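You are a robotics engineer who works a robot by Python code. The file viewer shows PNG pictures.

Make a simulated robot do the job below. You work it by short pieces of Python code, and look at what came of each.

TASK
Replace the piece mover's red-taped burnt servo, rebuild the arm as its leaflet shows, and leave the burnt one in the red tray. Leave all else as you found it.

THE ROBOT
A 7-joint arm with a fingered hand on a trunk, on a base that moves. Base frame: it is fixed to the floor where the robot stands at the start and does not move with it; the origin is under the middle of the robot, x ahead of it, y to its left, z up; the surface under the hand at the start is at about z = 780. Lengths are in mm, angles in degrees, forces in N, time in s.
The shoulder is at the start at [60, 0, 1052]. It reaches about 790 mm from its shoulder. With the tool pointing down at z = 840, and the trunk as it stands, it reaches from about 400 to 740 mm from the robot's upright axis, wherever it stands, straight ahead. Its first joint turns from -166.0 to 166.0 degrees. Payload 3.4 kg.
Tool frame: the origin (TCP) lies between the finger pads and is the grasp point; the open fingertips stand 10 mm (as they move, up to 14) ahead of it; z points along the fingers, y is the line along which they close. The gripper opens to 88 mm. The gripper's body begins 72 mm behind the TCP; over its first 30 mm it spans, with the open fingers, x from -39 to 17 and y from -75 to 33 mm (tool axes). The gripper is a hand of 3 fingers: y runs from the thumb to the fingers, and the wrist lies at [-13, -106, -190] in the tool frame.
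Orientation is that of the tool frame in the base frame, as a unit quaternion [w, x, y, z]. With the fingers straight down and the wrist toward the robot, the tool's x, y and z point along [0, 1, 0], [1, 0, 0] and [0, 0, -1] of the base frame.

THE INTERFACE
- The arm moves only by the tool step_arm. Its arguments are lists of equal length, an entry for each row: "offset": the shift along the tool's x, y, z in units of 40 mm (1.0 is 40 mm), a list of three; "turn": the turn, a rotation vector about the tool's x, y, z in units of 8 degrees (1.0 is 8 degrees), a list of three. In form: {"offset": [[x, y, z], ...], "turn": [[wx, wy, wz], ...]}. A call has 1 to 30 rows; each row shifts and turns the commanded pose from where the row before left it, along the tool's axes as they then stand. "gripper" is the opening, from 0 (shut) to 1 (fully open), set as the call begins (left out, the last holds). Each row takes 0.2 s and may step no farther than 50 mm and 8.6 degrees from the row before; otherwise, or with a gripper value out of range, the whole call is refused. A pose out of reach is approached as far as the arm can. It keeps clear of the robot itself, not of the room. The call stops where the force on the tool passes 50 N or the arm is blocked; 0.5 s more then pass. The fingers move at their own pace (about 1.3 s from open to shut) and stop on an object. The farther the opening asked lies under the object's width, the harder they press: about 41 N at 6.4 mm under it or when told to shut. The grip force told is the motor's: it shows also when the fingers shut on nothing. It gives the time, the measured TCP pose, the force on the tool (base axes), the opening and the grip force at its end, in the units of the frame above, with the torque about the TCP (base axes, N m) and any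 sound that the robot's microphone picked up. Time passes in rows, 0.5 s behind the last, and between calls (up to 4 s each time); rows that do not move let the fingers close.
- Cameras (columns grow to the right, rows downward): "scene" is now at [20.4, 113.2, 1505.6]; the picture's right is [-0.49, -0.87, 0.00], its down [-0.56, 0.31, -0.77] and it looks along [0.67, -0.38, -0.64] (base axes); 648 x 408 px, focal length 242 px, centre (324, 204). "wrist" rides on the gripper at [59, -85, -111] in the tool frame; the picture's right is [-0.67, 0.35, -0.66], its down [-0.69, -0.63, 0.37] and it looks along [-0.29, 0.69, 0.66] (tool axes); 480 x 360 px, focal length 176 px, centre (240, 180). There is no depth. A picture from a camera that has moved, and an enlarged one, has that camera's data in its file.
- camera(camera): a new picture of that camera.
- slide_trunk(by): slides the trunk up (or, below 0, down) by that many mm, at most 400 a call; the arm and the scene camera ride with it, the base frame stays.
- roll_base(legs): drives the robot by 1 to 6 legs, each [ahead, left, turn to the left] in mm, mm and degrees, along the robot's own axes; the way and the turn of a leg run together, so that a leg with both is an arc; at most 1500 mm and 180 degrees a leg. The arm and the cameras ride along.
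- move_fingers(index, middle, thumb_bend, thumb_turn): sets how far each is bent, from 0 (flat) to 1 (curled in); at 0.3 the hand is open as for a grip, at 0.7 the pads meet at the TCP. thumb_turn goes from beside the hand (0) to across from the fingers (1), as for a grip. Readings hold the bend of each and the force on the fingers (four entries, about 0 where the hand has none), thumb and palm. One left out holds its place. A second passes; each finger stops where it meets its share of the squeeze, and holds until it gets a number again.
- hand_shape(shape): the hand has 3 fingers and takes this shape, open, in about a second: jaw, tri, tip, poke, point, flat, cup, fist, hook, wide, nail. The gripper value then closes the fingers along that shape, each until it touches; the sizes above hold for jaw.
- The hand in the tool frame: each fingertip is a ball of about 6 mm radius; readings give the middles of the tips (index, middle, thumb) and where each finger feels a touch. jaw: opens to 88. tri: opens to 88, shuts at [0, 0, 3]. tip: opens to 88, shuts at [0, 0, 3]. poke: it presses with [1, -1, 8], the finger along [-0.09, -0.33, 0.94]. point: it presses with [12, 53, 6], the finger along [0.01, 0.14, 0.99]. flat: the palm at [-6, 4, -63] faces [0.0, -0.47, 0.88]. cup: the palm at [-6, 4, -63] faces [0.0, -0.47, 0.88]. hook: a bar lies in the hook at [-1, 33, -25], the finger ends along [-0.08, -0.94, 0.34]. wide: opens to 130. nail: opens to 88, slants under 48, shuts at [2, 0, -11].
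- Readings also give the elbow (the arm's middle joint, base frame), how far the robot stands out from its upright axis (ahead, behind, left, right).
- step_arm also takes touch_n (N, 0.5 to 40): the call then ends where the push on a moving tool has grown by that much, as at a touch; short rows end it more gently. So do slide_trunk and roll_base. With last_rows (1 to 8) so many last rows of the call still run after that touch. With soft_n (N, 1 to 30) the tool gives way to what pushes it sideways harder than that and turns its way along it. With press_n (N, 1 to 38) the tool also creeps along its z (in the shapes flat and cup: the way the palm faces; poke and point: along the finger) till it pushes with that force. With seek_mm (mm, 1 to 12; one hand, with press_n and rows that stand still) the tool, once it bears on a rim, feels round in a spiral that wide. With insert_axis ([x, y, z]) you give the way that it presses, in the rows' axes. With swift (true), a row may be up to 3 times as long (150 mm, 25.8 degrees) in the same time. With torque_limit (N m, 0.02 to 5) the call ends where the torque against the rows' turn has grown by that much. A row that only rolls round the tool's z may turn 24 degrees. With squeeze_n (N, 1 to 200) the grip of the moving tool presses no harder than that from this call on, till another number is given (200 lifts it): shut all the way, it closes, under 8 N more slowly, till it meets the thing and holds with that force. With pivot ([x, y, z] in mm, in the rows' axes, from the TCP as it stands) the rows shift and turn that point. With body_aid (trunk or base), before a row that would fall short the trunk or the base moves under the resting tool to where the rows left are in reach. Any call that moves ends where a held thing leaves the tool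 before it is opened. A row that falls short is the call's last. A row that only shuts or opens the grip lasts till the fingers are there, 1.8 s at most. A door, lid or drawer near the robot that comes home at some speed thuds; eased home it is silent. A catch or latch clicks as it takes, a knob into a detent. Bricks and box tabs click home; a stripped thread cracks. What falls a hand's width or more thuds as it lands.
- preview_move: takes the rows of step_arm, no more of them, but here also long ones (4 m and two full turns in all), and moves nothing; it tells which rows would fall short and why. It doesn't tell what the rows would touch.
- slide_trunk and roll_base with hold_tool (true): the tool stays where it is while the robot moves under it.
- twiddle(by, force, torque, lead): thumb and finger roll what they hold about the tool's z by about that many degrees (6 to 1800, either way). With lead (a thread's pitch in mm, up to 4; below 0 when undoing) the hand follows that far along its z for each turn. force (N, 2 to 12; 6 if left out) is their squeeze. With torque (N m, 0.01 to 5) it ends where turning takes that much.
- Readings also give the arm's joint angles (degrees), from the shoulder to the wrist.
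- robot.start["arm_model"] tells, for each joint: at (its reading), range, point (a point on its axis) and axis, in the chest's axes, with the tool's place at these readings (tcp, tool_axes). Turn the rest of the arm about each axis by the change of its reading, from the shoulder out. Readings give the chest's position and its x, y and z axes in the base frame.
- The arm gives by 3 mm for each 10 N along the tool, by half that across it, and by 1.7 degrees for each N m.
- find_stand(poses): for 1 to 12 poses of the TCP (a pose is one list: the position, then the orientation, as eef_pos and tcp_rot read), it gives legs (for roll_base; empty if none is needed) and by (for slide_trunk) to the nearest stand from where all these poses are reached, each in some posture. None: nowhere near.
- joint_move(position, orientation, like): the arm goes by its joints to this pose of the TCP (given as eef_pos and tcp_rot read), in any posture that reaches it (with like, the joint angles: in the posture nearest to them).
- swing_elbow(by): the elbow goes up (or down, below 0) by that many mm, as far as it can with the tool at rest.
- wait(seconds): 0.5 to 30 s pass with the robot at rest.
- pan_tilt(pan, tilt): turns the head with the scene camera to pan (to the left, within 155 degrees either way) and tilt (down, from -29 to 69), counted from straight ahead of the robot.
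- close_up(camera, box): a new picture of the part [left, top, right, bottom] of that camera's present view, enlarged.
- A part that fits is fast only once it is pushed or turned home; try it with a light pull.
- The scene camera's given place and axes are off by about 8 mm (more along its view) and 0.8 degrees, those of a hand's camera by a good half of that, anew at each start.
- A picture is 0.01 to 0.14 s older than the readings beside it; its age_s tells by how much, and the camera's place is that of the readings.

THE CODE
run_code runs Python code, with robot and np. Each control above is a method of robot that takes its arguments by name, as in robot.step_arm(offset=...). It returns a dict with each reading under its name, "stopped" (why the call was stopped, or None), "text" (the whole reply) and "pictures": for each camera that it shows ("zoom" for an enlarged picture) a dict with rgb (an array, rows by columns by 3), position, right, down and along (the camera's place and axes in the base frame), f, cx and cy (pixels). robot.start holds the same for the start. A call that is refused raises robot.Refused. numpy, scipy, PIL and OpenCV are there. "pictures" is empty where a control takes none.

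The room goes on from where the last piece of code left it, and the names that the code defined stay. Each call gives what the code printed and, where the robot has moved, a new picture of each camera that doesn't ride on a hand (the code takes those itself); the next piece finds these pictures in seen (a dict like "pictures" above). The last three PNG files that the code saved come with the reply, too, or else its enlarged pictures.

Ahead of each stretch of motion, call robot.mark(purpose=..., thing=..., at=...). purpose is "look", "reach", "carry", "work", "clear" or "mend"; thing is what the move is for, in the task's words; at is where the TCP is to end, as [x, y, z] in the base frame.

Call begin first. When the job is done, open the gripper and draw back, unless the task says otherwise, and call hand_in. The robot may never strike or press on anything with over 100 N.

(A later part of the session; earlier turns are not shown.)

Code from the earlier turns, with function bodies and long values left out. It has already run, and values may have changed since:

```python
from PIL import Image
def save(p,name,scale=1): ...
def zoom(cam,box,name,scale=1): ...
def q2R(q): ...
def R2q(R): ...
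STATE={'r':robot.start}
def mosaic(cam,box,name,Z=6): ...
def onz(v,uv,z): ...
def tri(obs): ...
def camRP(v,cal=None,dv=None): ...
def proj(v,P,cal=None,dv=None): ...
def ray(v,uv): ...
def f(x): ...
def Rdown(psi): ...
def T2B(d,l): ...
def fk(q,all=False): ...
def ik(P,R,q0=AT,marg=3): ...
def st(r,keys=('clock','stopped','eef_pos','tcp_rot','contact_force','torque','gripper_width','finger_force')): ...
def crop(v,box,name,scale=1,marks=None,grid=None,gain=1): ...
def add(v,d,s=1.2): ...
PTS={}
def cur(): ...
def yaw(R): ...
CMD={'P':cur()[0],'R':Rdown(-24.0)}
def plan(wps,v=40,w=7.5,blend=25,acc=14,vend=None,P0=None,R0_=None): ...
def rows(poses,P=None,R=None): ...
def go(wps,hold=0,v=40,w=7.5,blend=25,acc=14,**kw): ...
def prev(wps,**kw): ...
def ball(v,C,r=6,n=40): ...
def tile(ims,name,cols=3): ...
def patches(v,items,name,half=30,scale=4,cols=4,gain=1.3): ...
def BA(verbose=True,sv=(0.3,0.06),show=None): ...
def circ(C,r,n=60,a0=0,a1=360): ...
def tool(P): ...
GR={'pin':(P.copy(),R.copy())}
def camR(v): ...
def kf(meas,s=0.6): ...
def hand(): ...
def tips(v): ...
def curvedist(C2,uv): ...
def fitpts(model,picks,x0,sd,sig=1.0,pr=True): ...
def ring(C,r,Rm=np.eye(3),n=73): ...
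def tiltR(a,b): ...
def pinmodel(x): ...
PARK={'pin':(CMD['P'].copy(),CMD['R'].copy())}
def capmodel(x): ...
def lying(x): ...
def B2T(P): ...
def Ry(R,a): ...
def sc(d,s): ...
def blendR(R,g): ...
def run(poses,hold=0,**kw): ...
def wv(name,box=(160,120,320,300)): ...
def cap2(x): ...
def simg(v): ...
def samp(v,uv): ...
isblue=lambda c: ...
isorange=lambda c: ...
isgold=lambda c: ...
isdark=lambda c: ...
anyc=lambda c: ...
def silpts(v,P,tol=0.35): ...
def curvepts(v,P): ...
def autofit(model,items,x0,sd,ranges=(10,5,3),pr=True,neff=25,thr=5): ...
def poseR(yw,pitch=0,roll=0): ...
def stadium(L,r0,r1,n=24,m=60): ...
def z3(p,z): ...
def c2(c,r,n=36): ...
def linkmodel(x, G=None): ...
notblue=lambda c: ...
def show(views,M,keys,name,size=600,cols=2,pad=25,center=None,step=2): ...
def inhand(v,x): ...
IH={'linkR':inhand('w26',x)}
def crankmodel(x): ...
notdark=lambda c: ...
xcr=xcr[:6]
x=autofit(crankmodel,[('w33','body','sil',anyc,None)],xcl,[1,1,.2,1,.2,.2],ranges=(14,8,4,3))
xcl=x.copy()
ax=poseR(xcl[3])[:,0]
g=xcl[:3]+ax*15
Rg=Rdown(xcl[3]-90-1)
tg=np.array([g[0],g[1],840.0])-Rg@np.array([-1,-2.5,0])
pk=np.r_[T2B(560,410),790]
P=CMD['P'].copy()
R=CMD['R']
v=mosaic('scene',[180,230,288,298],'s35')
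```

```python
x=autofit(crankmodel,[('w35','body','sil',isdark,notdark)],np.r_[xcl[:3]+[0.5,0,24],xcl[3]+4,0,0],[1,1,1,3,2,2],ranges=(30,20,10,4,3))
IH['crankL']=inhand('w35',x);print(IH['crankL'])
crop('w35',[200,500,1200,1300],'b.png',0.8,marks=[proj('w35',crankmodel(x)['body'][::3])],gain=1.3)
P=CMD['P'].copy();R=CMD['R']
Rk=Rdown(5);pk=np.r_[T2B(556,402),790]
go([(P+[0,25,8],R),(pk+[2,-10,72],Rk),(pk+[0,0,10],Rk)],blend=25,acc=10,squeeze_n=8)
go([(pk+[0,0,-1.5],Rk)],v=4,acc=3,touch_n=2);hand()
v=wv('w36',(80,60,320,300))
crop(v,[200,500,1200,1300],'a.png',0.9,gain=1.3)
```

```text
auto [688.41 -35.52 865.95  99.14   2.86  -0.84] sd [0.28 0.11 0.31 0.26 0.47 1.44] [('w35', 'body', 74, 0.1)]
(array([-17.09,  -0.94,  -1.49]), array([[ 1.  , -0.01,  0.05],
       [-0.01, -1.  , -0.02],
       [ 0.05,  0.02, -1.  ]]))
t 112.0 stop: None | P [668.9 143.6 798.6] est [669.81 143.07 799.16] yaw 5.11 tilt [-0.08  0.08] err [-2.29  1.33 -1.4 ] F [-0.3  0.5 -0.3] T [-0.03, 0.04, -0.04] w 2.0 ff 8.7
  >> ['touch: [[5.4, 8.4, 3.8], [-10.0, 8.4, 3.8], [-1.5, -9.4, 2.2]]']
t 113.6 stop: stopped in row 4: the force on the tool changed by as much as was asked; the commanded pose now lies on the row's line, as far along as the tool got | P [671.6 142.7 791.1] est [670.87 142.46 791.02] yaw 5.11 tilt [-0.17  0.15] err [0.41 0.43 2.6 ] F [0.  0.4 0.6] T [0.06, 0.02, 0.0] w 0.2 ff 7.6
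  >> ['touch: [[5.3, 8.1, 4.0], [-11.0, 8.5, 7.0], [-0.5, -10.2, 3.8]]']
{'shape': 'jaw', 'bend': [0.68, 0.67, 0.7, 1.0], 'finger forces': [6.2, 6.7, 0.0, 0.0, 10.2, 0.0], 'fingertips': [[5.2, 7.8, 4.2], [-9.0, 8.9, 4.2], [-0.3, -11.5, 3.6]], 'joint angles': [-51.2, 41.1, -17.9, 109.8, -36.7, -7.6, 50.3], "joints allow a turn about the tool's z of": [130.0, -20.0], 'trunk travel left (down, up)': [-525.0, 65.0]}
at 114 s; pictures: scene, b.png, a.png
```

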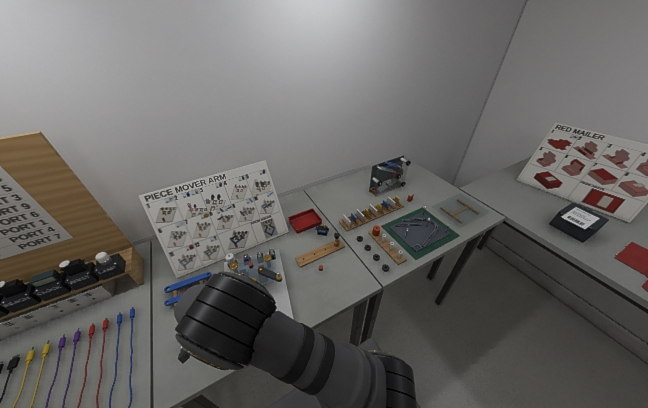

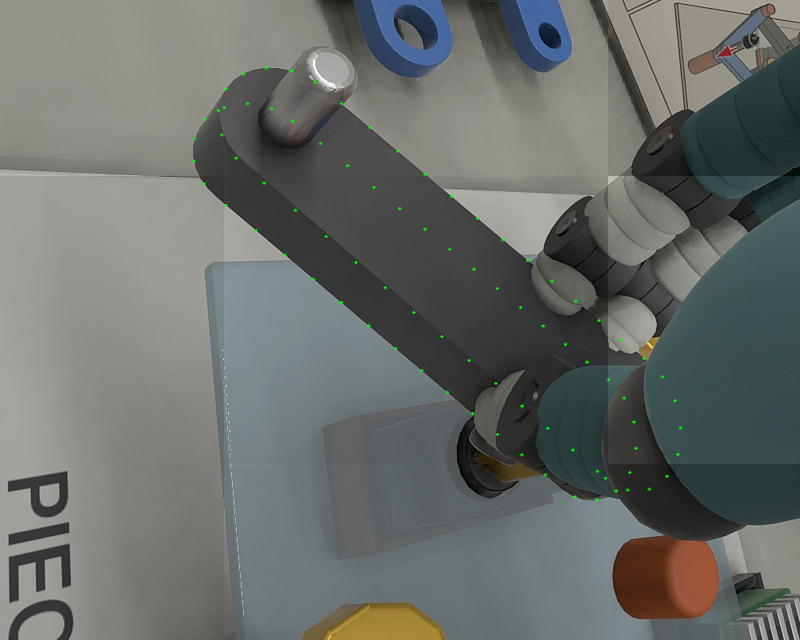

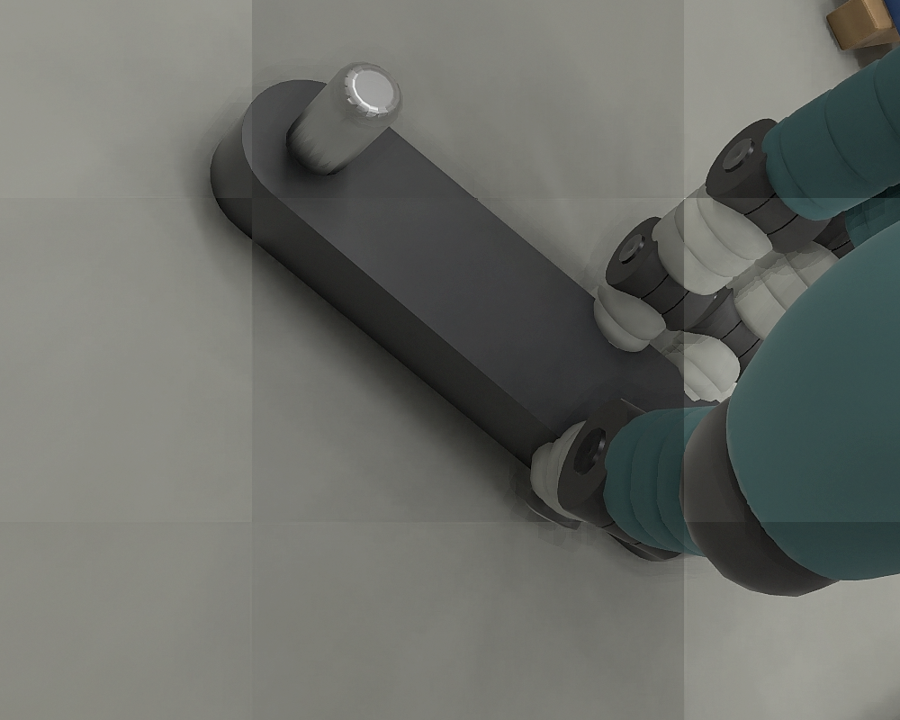

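```python
PARK['crankL']=(CMD['P'].copy(),CMD['R'].copy())
robot.mark(purpose='clear',thing='left crank',at=list(CMD['P']+[0,0,60]))
run([],hold=1,gripper=0.42)
v=wv('w37',(80,60,320,300))
P=CMD['P'].copy();R=CMD['R']
ax=poseR(xcr[3])[:,0];g=xcr[:3]+ax*24
Rg=Rdown(xcr[3]-270);tg=np.array([g[0],g[1],840.2])-Rg@np.array([-1,-1.5,0])
robot.mark(purpose='reach',thing='right crank',at=list(tg))
go([(P+[0,-5,85],R),(tg+[3,25,45],Rg),(tg+[0,0,24],Rg)],blend=25,acc=10);hand()
v=wv('w38',(80,60,320,300))
x=autofit(crankmodel,[('w38','body','sil',anyc,None)],xcr,[1,1,.2,2,.2,.2],ranges=(14,8,4,3))
crop(v,[0,0,1440,1440],'a.png',0.8,marks=[proj(v,crankmodel(x)['top'][::3])],gain=1.3)
```

```text
t 115.1 stop: None | P [671.6 143.7 791.1] est [671.23 142.83 790.99] yaw 5.11 tilt [-0.08  0.08] err [0.47 1.1  0.13] F [ 0.06 -0.1   0.33] T [-0.01, 0.01, 0.05] w 37.3 ff 0.1
t 119.3 stop: None | P [628.2 -89.3 864.7] est [628.23 -89.25 864.61] yaw -78.75 tilt [-0.14  0.22] err [-0.15 -0.3   0.5 ] F [-0.1  0.3  0.3] T [0.0, 0.03, 0.01] w 37.3 ff 0.1
{'shape': 'jaw', 'bend': [0.53, 0.53, 0.53, 1.0], 'finger forces': [0.1, 0.0, 0.0, 0.0, 0.0, 0.0], 'fingertips': [[5.3, 24.3, 4.0], [-9.8, 24.3, 3.2], [-0.6, -25.0, 2.2]], 'joint angles': [-50.4, 37.3, -37.5, 105.6, -24.0, 35.7, 94.3], "joints allow a turn about the tool's z of": [120.0, -50.0], 'trunk travel left (down, up)': [-525.0, 65.0]}
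auto [651.04 -83.24 841.39 191.43   0.65  -0.01] sd [0.08 0.15 0.19 0.19 0.18 0.2 ] [('w38', 'body', 80, 0.3)]
at 119 s; pictures: scene, a.png
```

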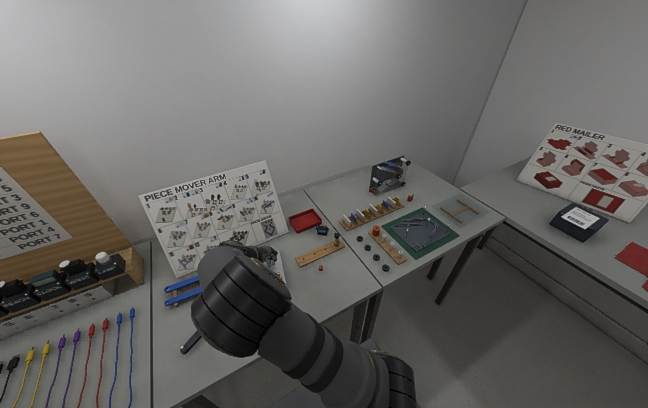

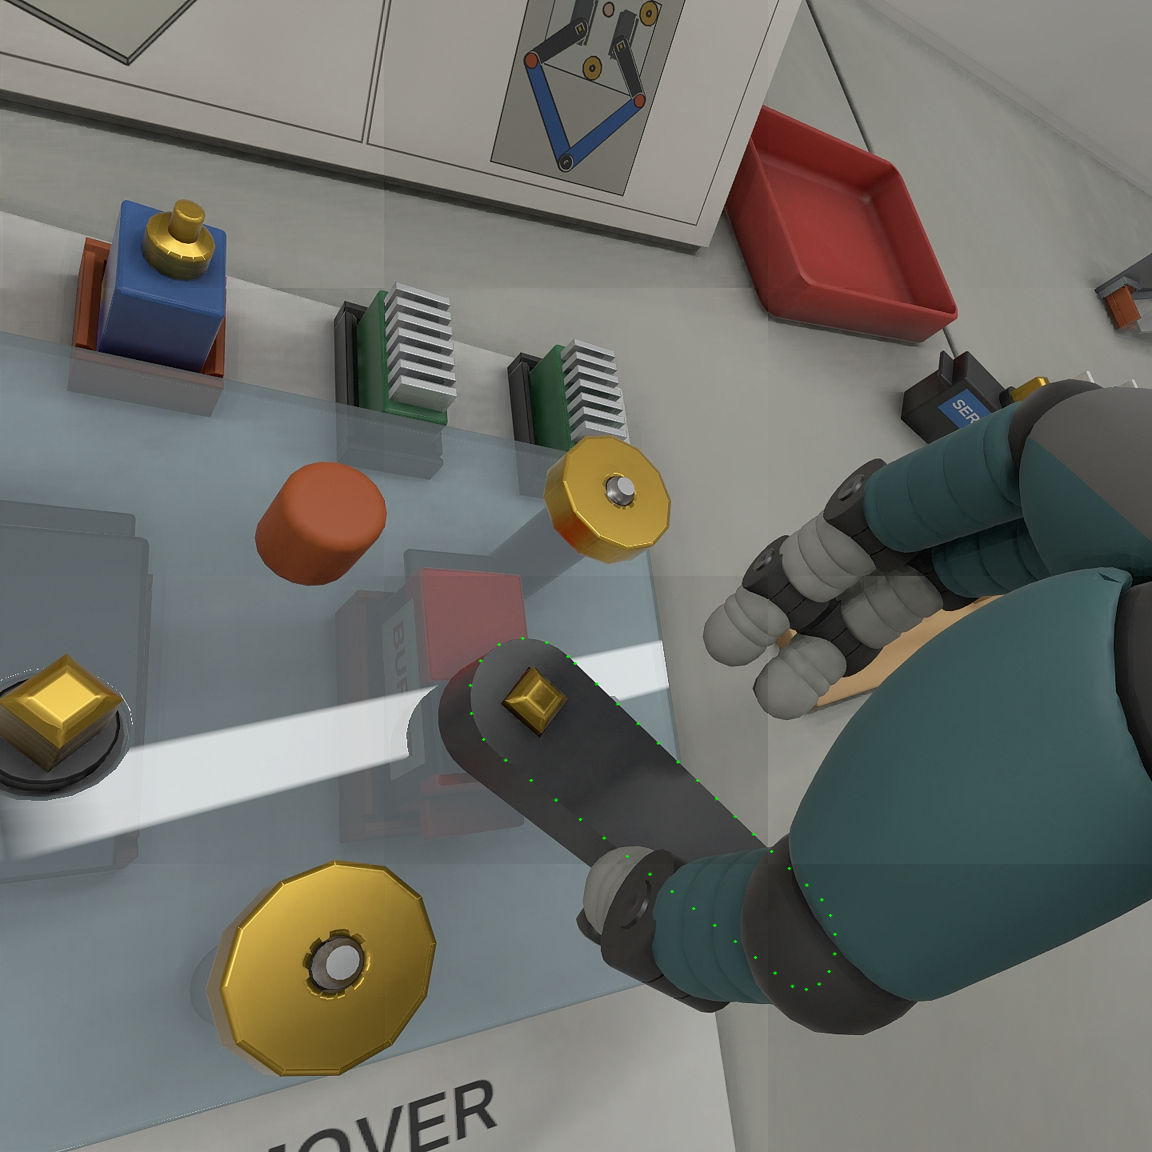

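```python
xcr=x.copy();ax=poseR(xcr[3])[:,0];g=xcr[:3]+ax*24
Rg=Rdown(xcr[3]-270-1);tg=np.array([g[0],g[1],840.4])-Rg@np.array([-1,-1.5,0])
go([(tg+[0,0,10],Rg),(tg,Rg)],v=7,acc=5,blend=4,touch_n=2.5)
run([],hold=5,gripper=0,squeeze_n=9);hand()
GR['crankR']=(CMD['P'].copy(),CMD['R'].copy())
P=CMD['P'].copy();R=CMD['R']
pk=np.r_[T2B(528,66),790]
robot.mark(purpose='carry',thing='right crank, to the table',at=list(pk))
if min(np.array(STATE['r']['finger forces'])[[0,4]])>2:
    go([(P+[0,0,24],R)],v=4,acc=2,touch_n=10);hand()
v=wv('w39',(80,60,320,300))
x=autofit(crankmodel,[('w39','body','sil',isdark,notdark)],np.r_[xcr[:3]+[0,0,24],xcr[3],0,0],[1,1,1,3,2,2],ranges=(30,20,10,4,3))
IH['crankR']=inhand('w39',x);print(IH['crankR'])
crop(v,[300,500,1440,1400],'a.png',1,marks=[proj(v,crankmodel(x)['body'][::3])],gain=1.3)
```

```text
t 121.0 stop: None | P [628.1 -89.2 839.7] est [628.55 -89.26 840.17] yaw -79.45 tilt [-0.24  0.09] err [-0.67  0.09 -0.7 ] F [-0.8 -0.6  0.7] T [-0.03, -0.03, 0.02] w 37.4 ff 0.0
t 122.8 stop: None | P [628.5 -89.2 840.2] est [628.54 -89.24 840.18] yaw -79.45 tilt [-0.12  0.1 ] err [-0.05  0.06  0.03] F [-0.06  0.09  2.13] T [-0.1, -0.14, -0.07] w 14.7 ff 8.7
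{'shape': 'jaw', 'bend': [0.67, 0.55, 0.65, 1.0], 'finger forces': [0.0, 0.0, 0.0, 0.1, 0.0, 0.1], 'fingertips': [[5.2, 7.3, 4.4], [-10.3, 21.9, 3.1], [0.1, -13.0, 3.0]], 'joint angles': [-49.9, 41.4, -36.8, 104.9, -23.1, 33.7, 96.4], "joints allow a turn about the tool's z of": [120.0, -360.0], 'trunk travel left (down, up)': [-525.0, 65.0]}
Traceback (most recent call last):
  File "code73", line 13, in <module>
    x=autofit(crankmodel,[('w39','body','sil',isdark,notdark)],np.r_[xcr[:3]+[0,0,24],xcr[3],0,0],[1,1,1,3,2,2],ranges=(30,20,10,4,3))
  File "code58", line 43, in autofit
    r=np.concatenate(res(x));w0=np.concatenate([np.full(len(d[2]),d[5]) for d in data])
ValueError: need at least one array to concatenate
at 123 s; pictures: scene, 719_zoom.png, 720_zoom.png, 721_zoom.png
```

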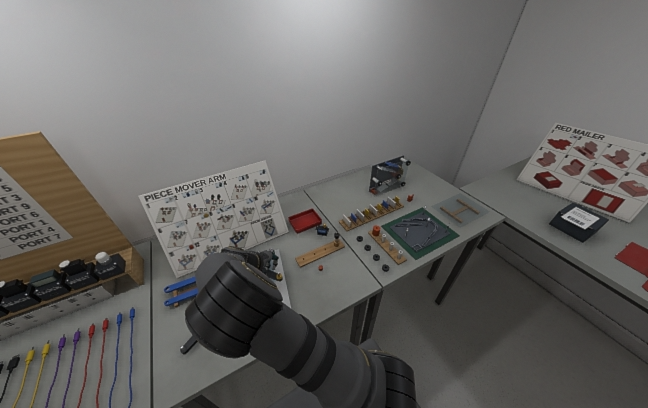

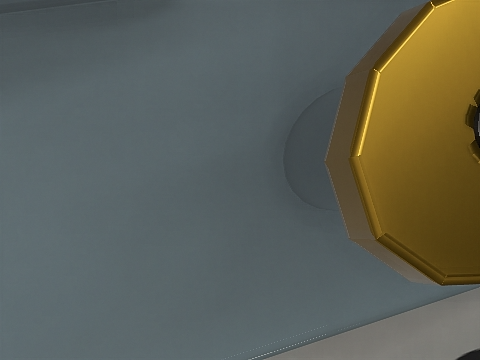

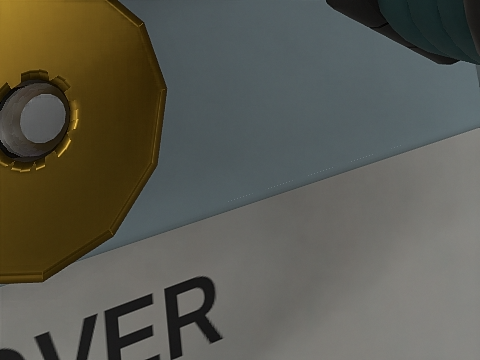

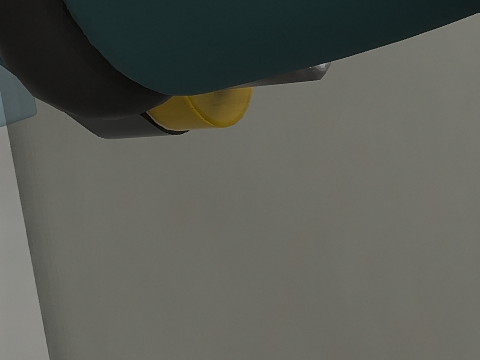

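```python
v=wv('w39',(80,60,320,300))
crop(v,[400,500,1440,1400],'a.png',1.1,marks=[ball(v,c) for c in tips(v)],gain=1.4)
print(STATE['r']['text'])
```

```text
clock: 122.8
eef_pos: [628.5, -89.2, 840.2]
tcp_rot: [-0.001, 0.996, 0.092, -0.001]
contact_force: [-1.8, 0.6, 14.2]
mean force: [-0.06, 0.09, 2.13]
torque: [-0.1, -0.14, -0.07]
gripper_width: 14.7
finger_force: 8.7
shape: jaw
bend: [0.67, 0.55, 0.65, 1.0]
finger forces: [0.0, 0.0, 0.0, 0.1, 0.0, 0.1]
fingertips: [[5.2, 7.3, 4.4], [-10.3, 21.9, 3.1], [0.1, -13.0, 3.0]]
joint angles: [-49.9, 41.4, -36.8, 104.9, -23.1, 33.7, 96.4]
elbow: [375.1, 109.9, 1231.2]
joints allow a turn about the tool's z of: [120.0, -360.0]
trunk travel left (down, up): [-525.0, 65.0]
robot x, y, heading: [138.3, 69.0, -23.9]
stands out: [545.0, 270.0, 277.0, 274.0]
chest position: [140.2, 69.9, 1052.2]
chest axes: [[0.9139, -0.406, 0.0004], [0.406, 0.9139, -0.0008], [-0.0001, 0.0009, 1.0]]
head pan, tilt: [-29.3, 39.8]
at 123 s; pictures: a.png
```

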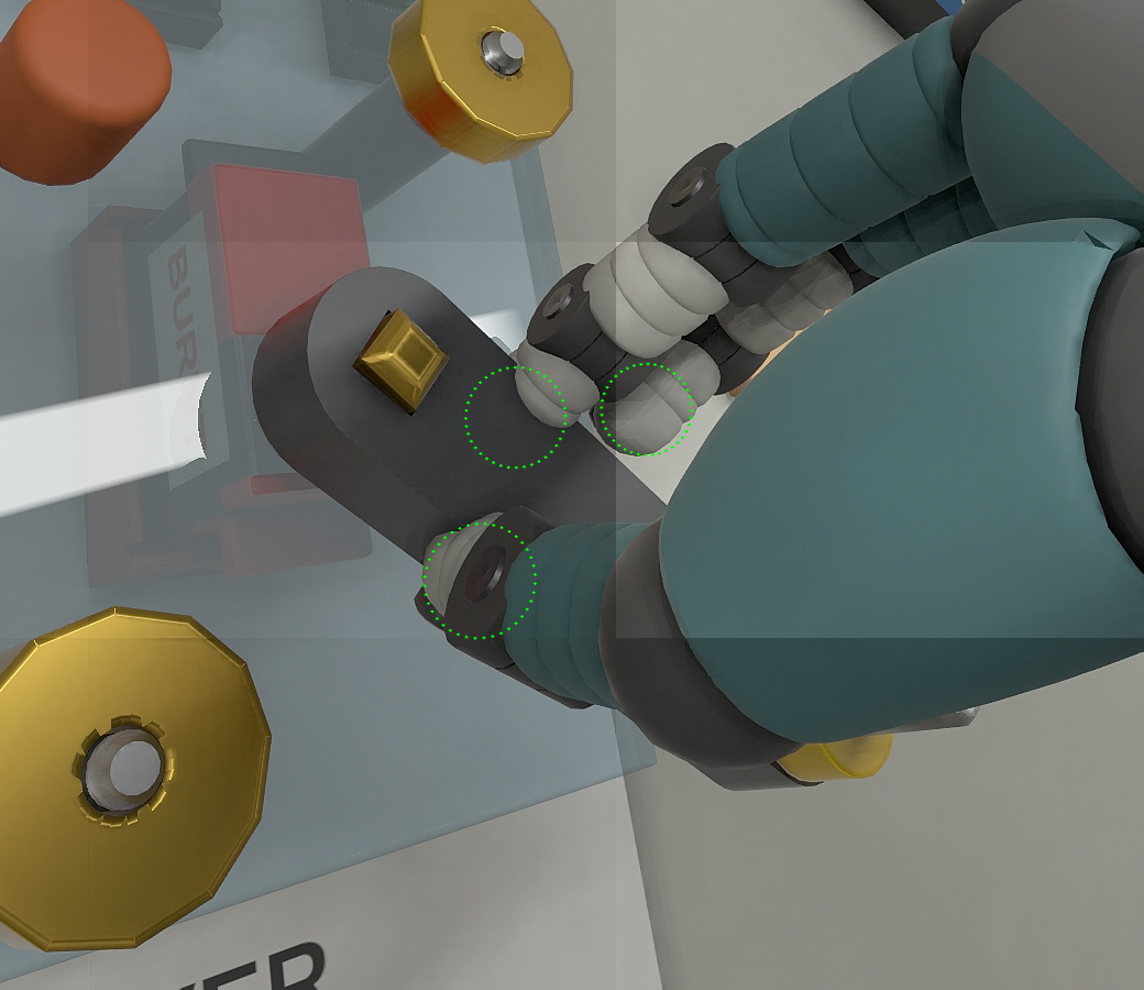

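```python
run([(CMD['P']+[0,0,1.3],CMD['R'])],hold=4,gripper=0);hand()
v=wv('w39',(80,60,320,300))
crop(v,[500,600,1300,1300],'a.png',1.2,marks=[ball(v,c) for c in tips(v)],gain=1.4)
```

```text
t 124.0 stop: None | P [628.2 -88.5 840.4] est [628.27 -89.22 841.31] yaw -79.56 tilt [-0.24  0.09] err [-0.08  0.87 -1.1 ] F [-0.57  0.47 -0.55] T [-0.04, -0.03, -0.05] w 12.2 ff 8.8
  >> ['touch: [[6.2, 8.8, 3.8], -, [-0.5, -8.0, 1.7]]']
{'shape': 'jaw', 'bend': [0.67, 0.6, 0.66, 1.0], 'finger forces': [6.2, 0.0, 0.1, 0.0, 7.2, 0.0], 'fingertips': [[6.0, 9.3, 3.9], [-10.0, 18.3, 2.4], [-0.2, -10.1, 2.2]], 'joint angles': [-50.0, 41.3, -36.9, 104.9, -23.1, 33.9, 96.4], "joints allow a turn about the tool's z of": [120.0, -360.0], 'trunk travel left (down, up)': [-525.0, 65.0]}
at 124 s; pictures: scene, a.png
```

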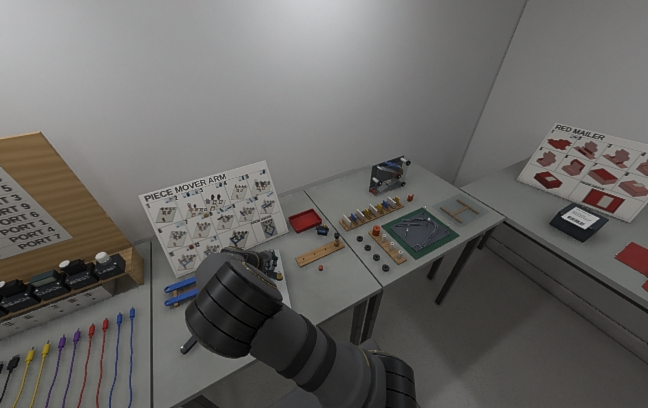

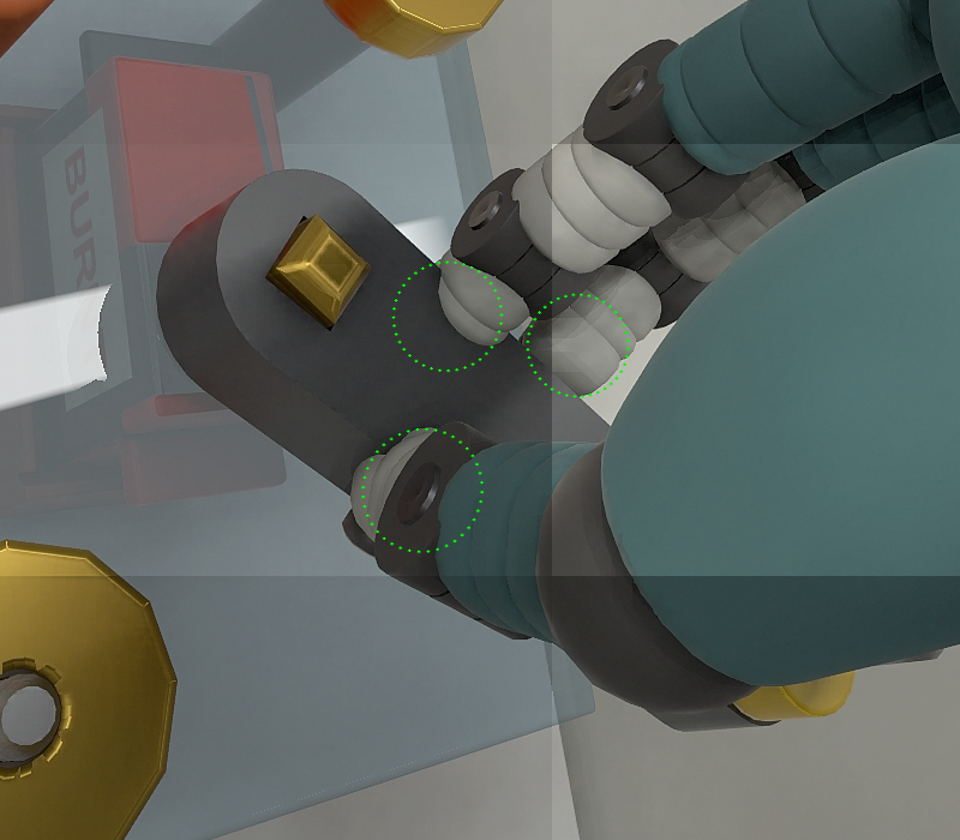

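```python
run([],hold=5);hand()
```

```text
t 125.1 stop: None | P [628.2 -88.5 840.4] est [628.13 -89.18 841.13] yaw -79.56 tilt [-0.24  0.09] err [ 0.08  0.79 -0.84] F [-0.82  0.91 -0.86] T [-0.03, 0.01, -0.03] w 12.2 ff 8.7
  >> ['touch: [[6.1, 8.9, 3.4], -, [-0.3, -9.3, 2.2]]']
{'shape': 'jaw', 'bend': [0.67, 0.6, 0.66, 1.0], 'finger forces': [6.3, 0.0, 0.0, 0.0, 7.3, 0.0], 'fingertips': [[6.0, 9.3, 3.9], [-10.0, 18.3, 2.4], [-0.2, -10.1, 2.2]], 'joint angles': [-50.0, 41.3, -36.9, 104.9, -23.1, 33.9, 96.4], "joints allow a turn about the tool's z of": [120.0, -360.0], 'trunk travel left (down, up)': [-525.0, 65.0]}
at 125 s; pictures: scene
```

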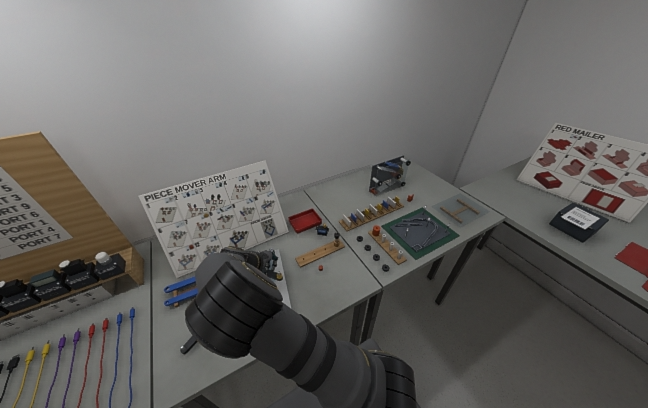

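```python
robot.mark(purpose='mend',thing='grip on the right crank',at=list(CMD['P']))
run([(CMD['P']+[0,0,0.5],CMD['R'])],gripper=0.36)
run([],hold=5,gripper=0,squeeze_n=9);hand()
GR['crankR']=(CMD['P'].copy(),CMD['R'].copy())
P=CMD['P'].copy();R=CMD['R']
if min(np.array(STATE['r']['finger forces'])[[0,1,4]])>0.8:
    robot.mark(purpose='carry',thing='right crank, to the table',at=list(pk))
    go([(P+[0,0,24],R)],v=4,acc=2,touch_n=10);hand()
v=wv('w40',(80,60,320,300))
crop(v,[400,500,1440,1400],'a.png',1,gain=1.3)
```

```text
t 126.6 stop: None | P [628.3 -88.7 840.6] est [628.15 -89.12 841.5 ] yaw -79.45 tilt [-0.12  0.1 ] err [ 0.17  0.48 -1.03] F [-0.6 -0.6  1. ] T [0.01, -0.01, 0.01] w 32.2 ff 0.1
t 128.5 stop: None | P [628.4 -88.7 840.4] est [628.18 -89.07 841.38] yaw -79.45 tilt [-0.24  0.09] err [ 0.25  0.42 -1.1 ] F [-0.13 -0.22  0.02] T [0.03, 0.03, 0.03] w 12.8 ff 9.2
  >> ['touch: [[4.7, 7.7, 3.2], [-8.7, 7.3, 3.6], [1.3, -11.1, 2.9]]']
{'shape': 'jaw', 'bend': [0.66, 0.66, 0.63, 1.0], 'finger forces': [5.5, 3.8, 0.1, 0.0, 9.2, 0.0], 'fingertips': [[4.8, 11.7, 3.4], [-8.6, 11.1, 3.7], [0.0, -14.5, 2.3]], 'joint angles': [-50.0, 41.3, -36.9, 104.9, -23.1, 33.8, 96.4], "joints allow a turn about the tool's z of": [120.0, -360.0], 'trunk travel left (down, up)': [-525.0, 65.0]}
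t 130.6 stop: None | P [627.4 -90.1 865.3] est [628.08 -89.21 865.37] yaw -79.45 tilt [-0.12  0.1 ] err [-0.78 -1.03 -0.08] F [-0.9 -0.2 -0.5] T [0.0, -0.04, -0.01] w 12.1 ff 9.3
  >> ['touch: [[5.1, 6.7, 2.6], [-10.1, 6.6, 3.8], [-0.8, -10.4, 3.1]]']
{'shape': 'jaw', 'bend': [0.66, 0.65, 0.63, 1.0], 'finger forces': [5.4, 3.7, 0.0, 0.0, 9.2, 0.0], 'fingertips': [[4.8, 11.7, 3.4], [-10.5, 11.3, 3.5], [-1.8, -15.1, 2.8]], 'joint angles': [-50.5, 37.4, -37.7, 105.0, -23.6, 36.7, 94.5], "joints allow a turn about the tool's z of": [120.0, -60.0], 'trunk travel left (down, up)': [-525.0, 65.0]}
at 131 s; pictures: scene, a.png
```

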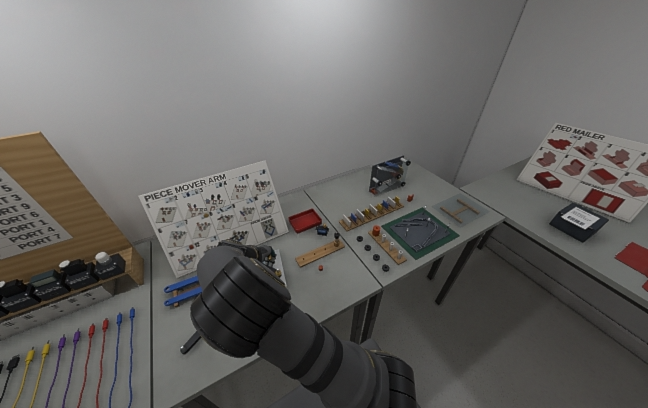

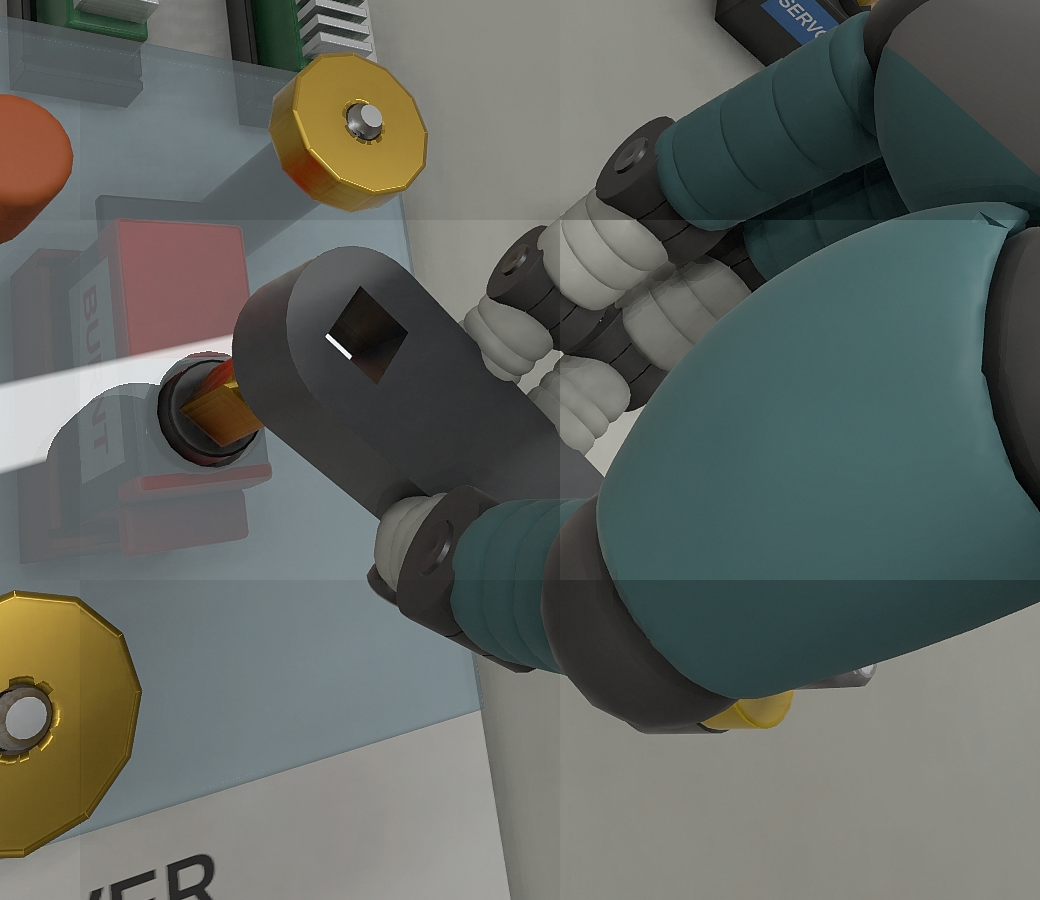

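```python
x=autofit(crankmodel,[('w40','body','sil',anyc,None),('w40','sq','curve',anyc,None)],np.r_[xcr[:3]+[0,0,24],xcr[3],0,0],[1,1,1,3,2,2],ranges=(14,10,4,3))
IH['crankR']=inhand('w40',x);print(IH['crankR'])
crop('w40',[500,650,1300,1300],'b.png',1.1,marks=[proj('w40',crankmodel(x)['body'][::3]),proj('w40',crankmodel(x)['sq'])],gain=1.3)
P=CMD['P'].copy();R=CMD['R']
Rk=Rdown(-80);pk=np.r_[T2B(535,68),791.3]
go([(P+[-30,-30,4],R),(pk+[8,5,66],Rk),(pk+[0,0,9],Rk)],blend=25,acc=10)
go([(pk+[0,0,-1.5],Rk)],v=4,acc=3,touch_n=2);hand()
PARK['crankR']=(CMD['P'].copy(),CMD['R'].copy())
robot.mark(purpose='clear',thing='right crank',at=list(CMD['P']+[0,0,60]))
run([],hold=1,gripper=0.42)
v=wv('w41',(80,60,320,300))
crop(v,[0,0,1440,1440],'a.png',0.7,gain=1.3)
```

```text
auto [649.64 -83.79 865.99 190.96   2.65  -0.94] sd [0.07 0.32 0.44 0.22 0.27 0.62] [('w40', 'body', 68, 0.9), ('w40', 'sq', 18, 0.3)]
(array([21.99, -1.52, -0.64]), array([[-1.  ,  0.01, -0.05],
       [ 0.01,  1.  ,  0.01],
       [ 0.05,  0.01, -1.  ]]))
t 132.9 stop: None | P [ 516.5 -155.4  800.8] est [ 516.59 -155.    800.56] yaw -79.90 tilt [-0.01  0.11] err [-0.18 -0.82  0.5 ] F [ 0.6  0.1 -0.1] T [0.02, -0.01, 0.01] w 12.1 ff 9.2
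  >> ['touch: [[5.3, 7.1, 2.1], [-10.6, 7.7, 4.4], [-1.1, -11.1, 2.8]]']
t 134.1 stop: None | P [ 516.2 -154.3  792.1] est [ 516.51 -154.48  790.59] yaw -79.90 tilt [0. 0.] err [-0.48  0.28  2.3 ] F [-0.1 -0.8  0.7] T [-0.01, -0.01, -0.05] w 12.4 ff 9.0
  >> ['touch: [[4.7, 7.5, 2.7], [-8.8, 6.9, 3.0], [-1.4, -10.8, 2.6]]']
{'shape': 'jaw', 'bend': [0.66, 0.66, 0.63, 1.0], 'finger forces': [4.8, 4.6, 0.1, 0.1, 9.3, 0.0], 'fingertips': [[5.1, 11.6, 3.4], [-9.2, 11.4, 2.6], [-1.8, -15.1, 2.8]], 'joint angles': [-51.8, 44.2, -47.8, 127.9, -30.7, 7.8, 103.0], "joints allow a turn about the tool's z of": [160.0, -360.0], 'trunk travel left (down, up)': [-525.0, 65.0]}
t 135.6 stop: None | P [ 516. -154.  792.] est [ 516.38 -154.36  790.96] yaw -79.90 tilt [0. 0.] err [-0.51  0.48  1.41] F [ 0.05 -0.34  0.49] T [-0.01, 0.0, 0.01] w 37.4 ff 0.0
at 136 s; pictures: scene, b.png, a.png
```

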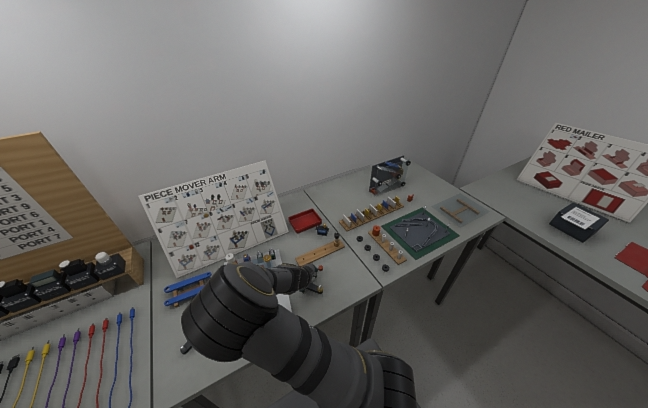

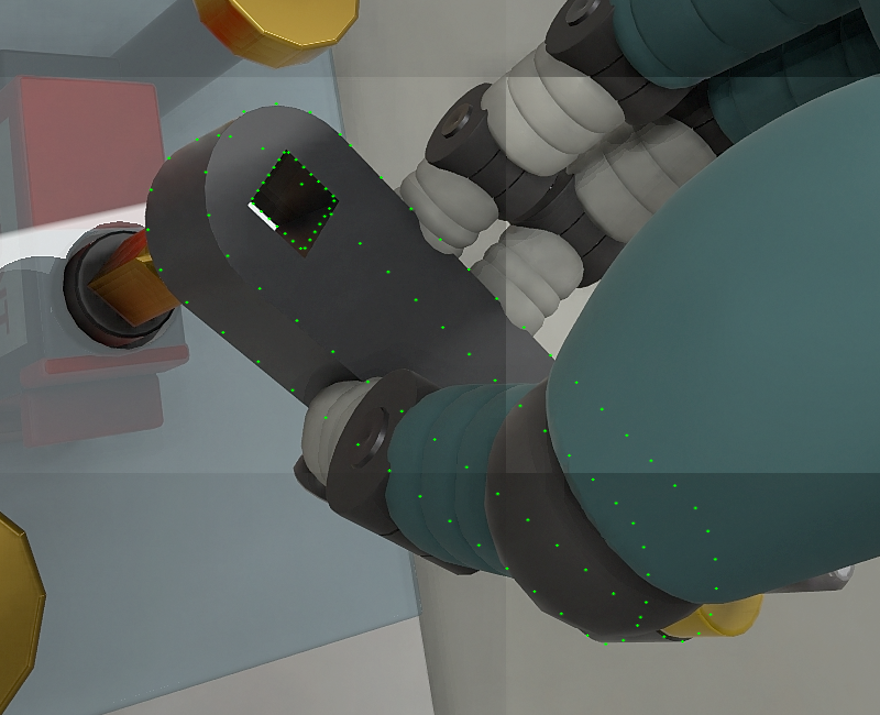

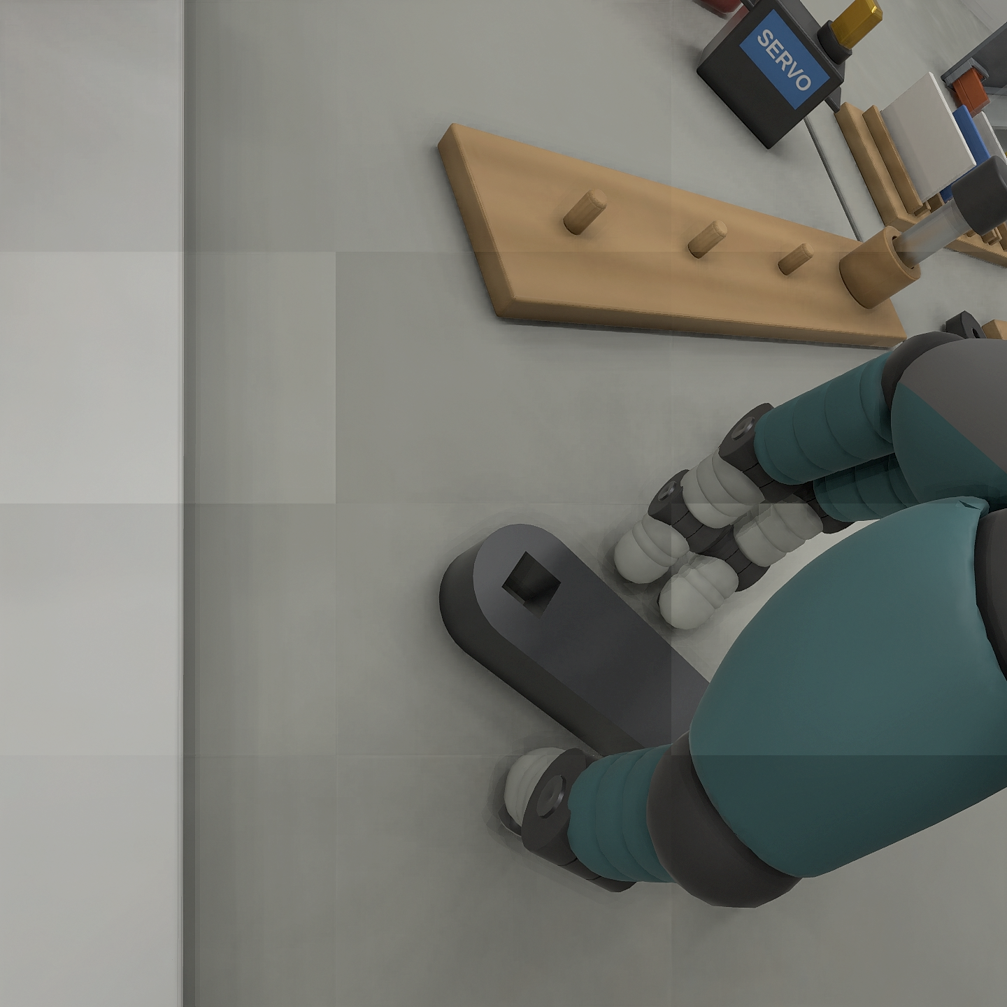

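```python
def nutmodel(x):
    # origin: top-face centre. x: pos3, yaw, rx, ry, [r, thick]
    G=x[6:] if len(x)>6 else NG
    Rm=tiltR(x[4],x[5])@poseR(x[3]);a=np.radians(np.arange(13)*30);V=G[0]*np.stack([np.cos(a),np.sin(a)],1)
    o=np.vstack([np.linspace(V[i],V[i+1],6,endpoint=False) for i in range(12)]);f=lambda p:x[:3]+p@Rm.T
    return dict(body=f(np.vstack([z3(o,-.3),z3(o,-G[1]+.3)])),hole=f(z3(c2([0,0],3.25,24),0)),top=f(z3(o,0)))
notgold=lambda c:~isgold(c)
def fitnut(views,x0,sd,ranges=(12,6,3),pr=True,extra=[]):
    best=None
    for yw in(0,10,20):
        x=np.array(x0,float);x[3]=yw
        try: x=autofit(nutmodel,[(v,'body','sil',isgold,None) for v in views]+extra,x,sd,ranges=ranges,pr=False)
        except ValueError: continue
        v=views[0];M=nutmodel(x);i,n=silpts(v,M['body']);uv=proj(v,M['body'][i]);c=samp(v,uv[:,None]+n[:,None]*np.array([-1.2,1.2])[None,:,None])
        s=np.linalg.norm(c[:,0]-c[:,1],axis=1).mean()
        if best is None or s>best[0]: best=(s,x)
    if pr: print('nut',best[1],round(best[0],1))
    return best[1]
NUT={}
for k,vs in dict(R=['w38','w40','w30','w12','w5'],F=['w38','w30','w8','w24'],L=['w30','w8','w29','w12']).items():
    S=PTS['stud'+k];NUT[k]=fitnut(vs,[S[0],S[1],839.5,0,0,0,14,10],[1,1,1,10,.1,.1,1,2])
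show(['w38','w12'],nutmodel(NUT['R']),[('body','sil'),('hole','c')],'a.png',size=450,step=1)
im=crop('w12',[2050,2030,2290,2160],None,4,gain=1.3,grid=10);Image.fromarray(im).save('b.png')
print([ (k,onz(v,uv,829.6)) for k,v,uv in[('FL','w35',(200+291/1.1,500+363/1.1)),('FR','w40',(400+481,500+710)),('BL','w30',(262/.8,122/.8))]])
```

```text
nut [ 671.31 -129.14  839.98   12.14    0.      0.     13.      8.35] 28.3
nut [641.64 -38.2  839.32  23.16   0.01  -0.02  13.19   7.29] 58.0
nut [736.86 -40.71 839.71  -5.99  -0.     0.01  13.03   8.11] 46.2
[('FL', array([671.27,  25.18, 829.6 ])), ('FR', array([589.66, -83.51, 829.6 ])), ('BL', array([752.07, -36.83, 829.6 ]))]
at 136 s; pictures: a.png, b.png
```

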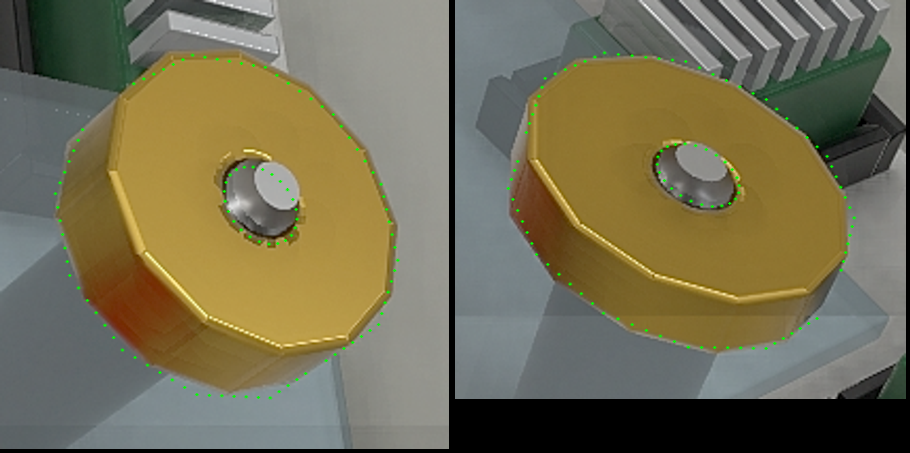

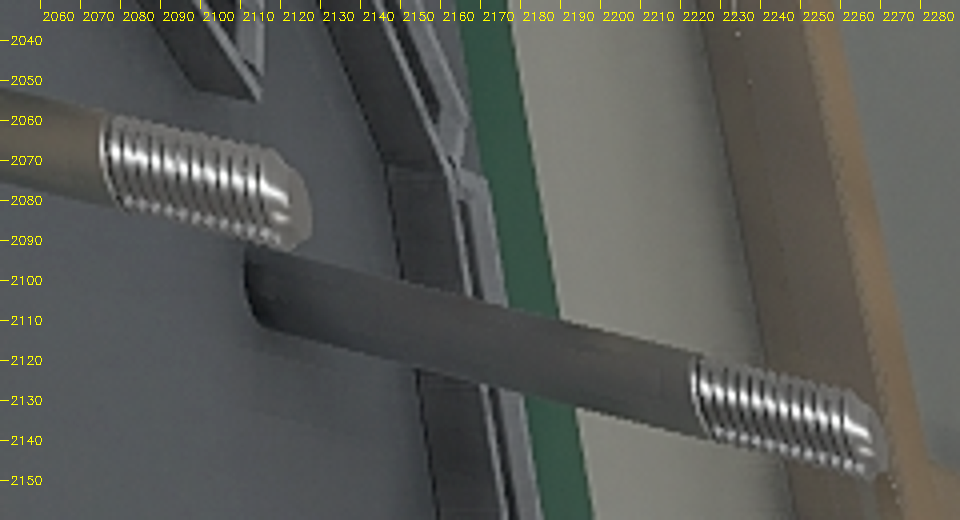

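```python
B=onz('w12',(2113,2102),786);print(B)
zs=np.arange(800,860,0.05);uv=proj('w12',np.c_[np.full(len(zs),B[0]),np.full(len(zs),B[1]),zs])
z1,z2=[zs[np.argmin(np.abs(uv[:,0]-u))] for u in(2229,2262.5)];print(z1,z2,(z2-z1)/11)
def platemodel(x):
    # origin: top face, under the knob. x: pos3,yaw,rx,ry,[u0,u1,halfw,thick,wc]
    G=x[6:] if len(x)>6 else PG
    Rm=tiltR(x[4],x[5])@poseR(x[3]);V=np.array([[G[0],G[4]+G[2]],[G[0],G[4]-G[2]],[G[1],G[4]-G[2]],[G[1],G[4]+G[2]],[G[0],G[4]+G[2]]])
    o=np.vstack([np.linspace(V[i],V[i+1],50,endpoint=False) for i in range(4)]);f=lambda p:x[:3]+p@Rm.T
    return dict(body=f(np.vstack([z3(o,0),z3(o,-G[3])])),top=f(z3(o,0)),knob=f(np.vstack([z3(c2([0,0],KG[0]),0),z3(c2([0,0],KG[0]),KG[1]-.6)])),corners=f(z3(V,0)))
KG=[7,16.3]
xk_=autofit(lambda x:dict(k=x[:3]+np.vstack([z3(c2([0,0],x[3]),0),z3(c2([0,0],x[3]),x[4]-.6)])),[(v,'k','sil',isorange,None) for v in('w38','w30','w29','w8','w12','w19','w1','s11')],[690.5,-75.5,829.6,7.5,16],[1,1,2,1,2])
KG=[xk_[3],xk_[4]]
isplate=lambda c:(c[...,2]>c[...,0]+8)&(c[...,2]<1.45*c[...,0]+6)
notplate=lambda c:~isplate(c)
xp=autofit(platemodel,[(v,'body','sil',isplate,notplate) for v in('w38','w40','w35','w30','w29','w8','w12','w11','w24','s11')],[xk_[0],xk_[1],xk_[2],-36.7,0,0,-76,26,68,3,0],[.05,.05,2,1,.1,.1,5,5,5,1,2],ranges=(20,10,5,3))
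M=platemodel(xp)
show(['w30','w12','w35','w11'],M,[('body','sil'),('knob','sil')],'a.png',size=620)
```

```text
[ 288.72 -642.54  786.  ]
824.6999999999775 834.9999999999682 0.9363636363627847
auto [692.76 -76.5  828.58   7.31  15.63] sd [0.04 0.03 0.08 0.04 0.11] [('w38', 'k', 11, 1.5), ('w30', 'k', 39, 0.3), ('w29', 'k', 39, 0.2), ('w8', 'k', 39, 0.2), ('w12', 'k', 38, 0.3), ('w19', 'k', 24, 2.0), ('w1', 'k', 40, 1.5), ('s11', 'k', 40, 0.3)]
auto [692.76 -76.5  828.21 -36.8    0.    -0.02 -77.96  28.08  69.18   2.74  -0.01] sd [0.05 0.05 0.07 0.04 0.06 0.07 0.06 0.11 0.05 0.19 0.06] [('w38', 'body', 34, 0.6), ('w40', 'body', 27, 2.2), ('w35', 'body', 28, 1.5), ('w30', 'body', 58, 0.2), ('w29', 'body', 69, 0.3), ('w8', 'body', 91, 0.4), ('w12', 'body', 45, 0.2), ('w11', 'body', 19, 0.2), ('w24', 'body', 57, 0.3), ('s11', 'body', 124, 0.3)]
at 136 s; pictures: a.png
```

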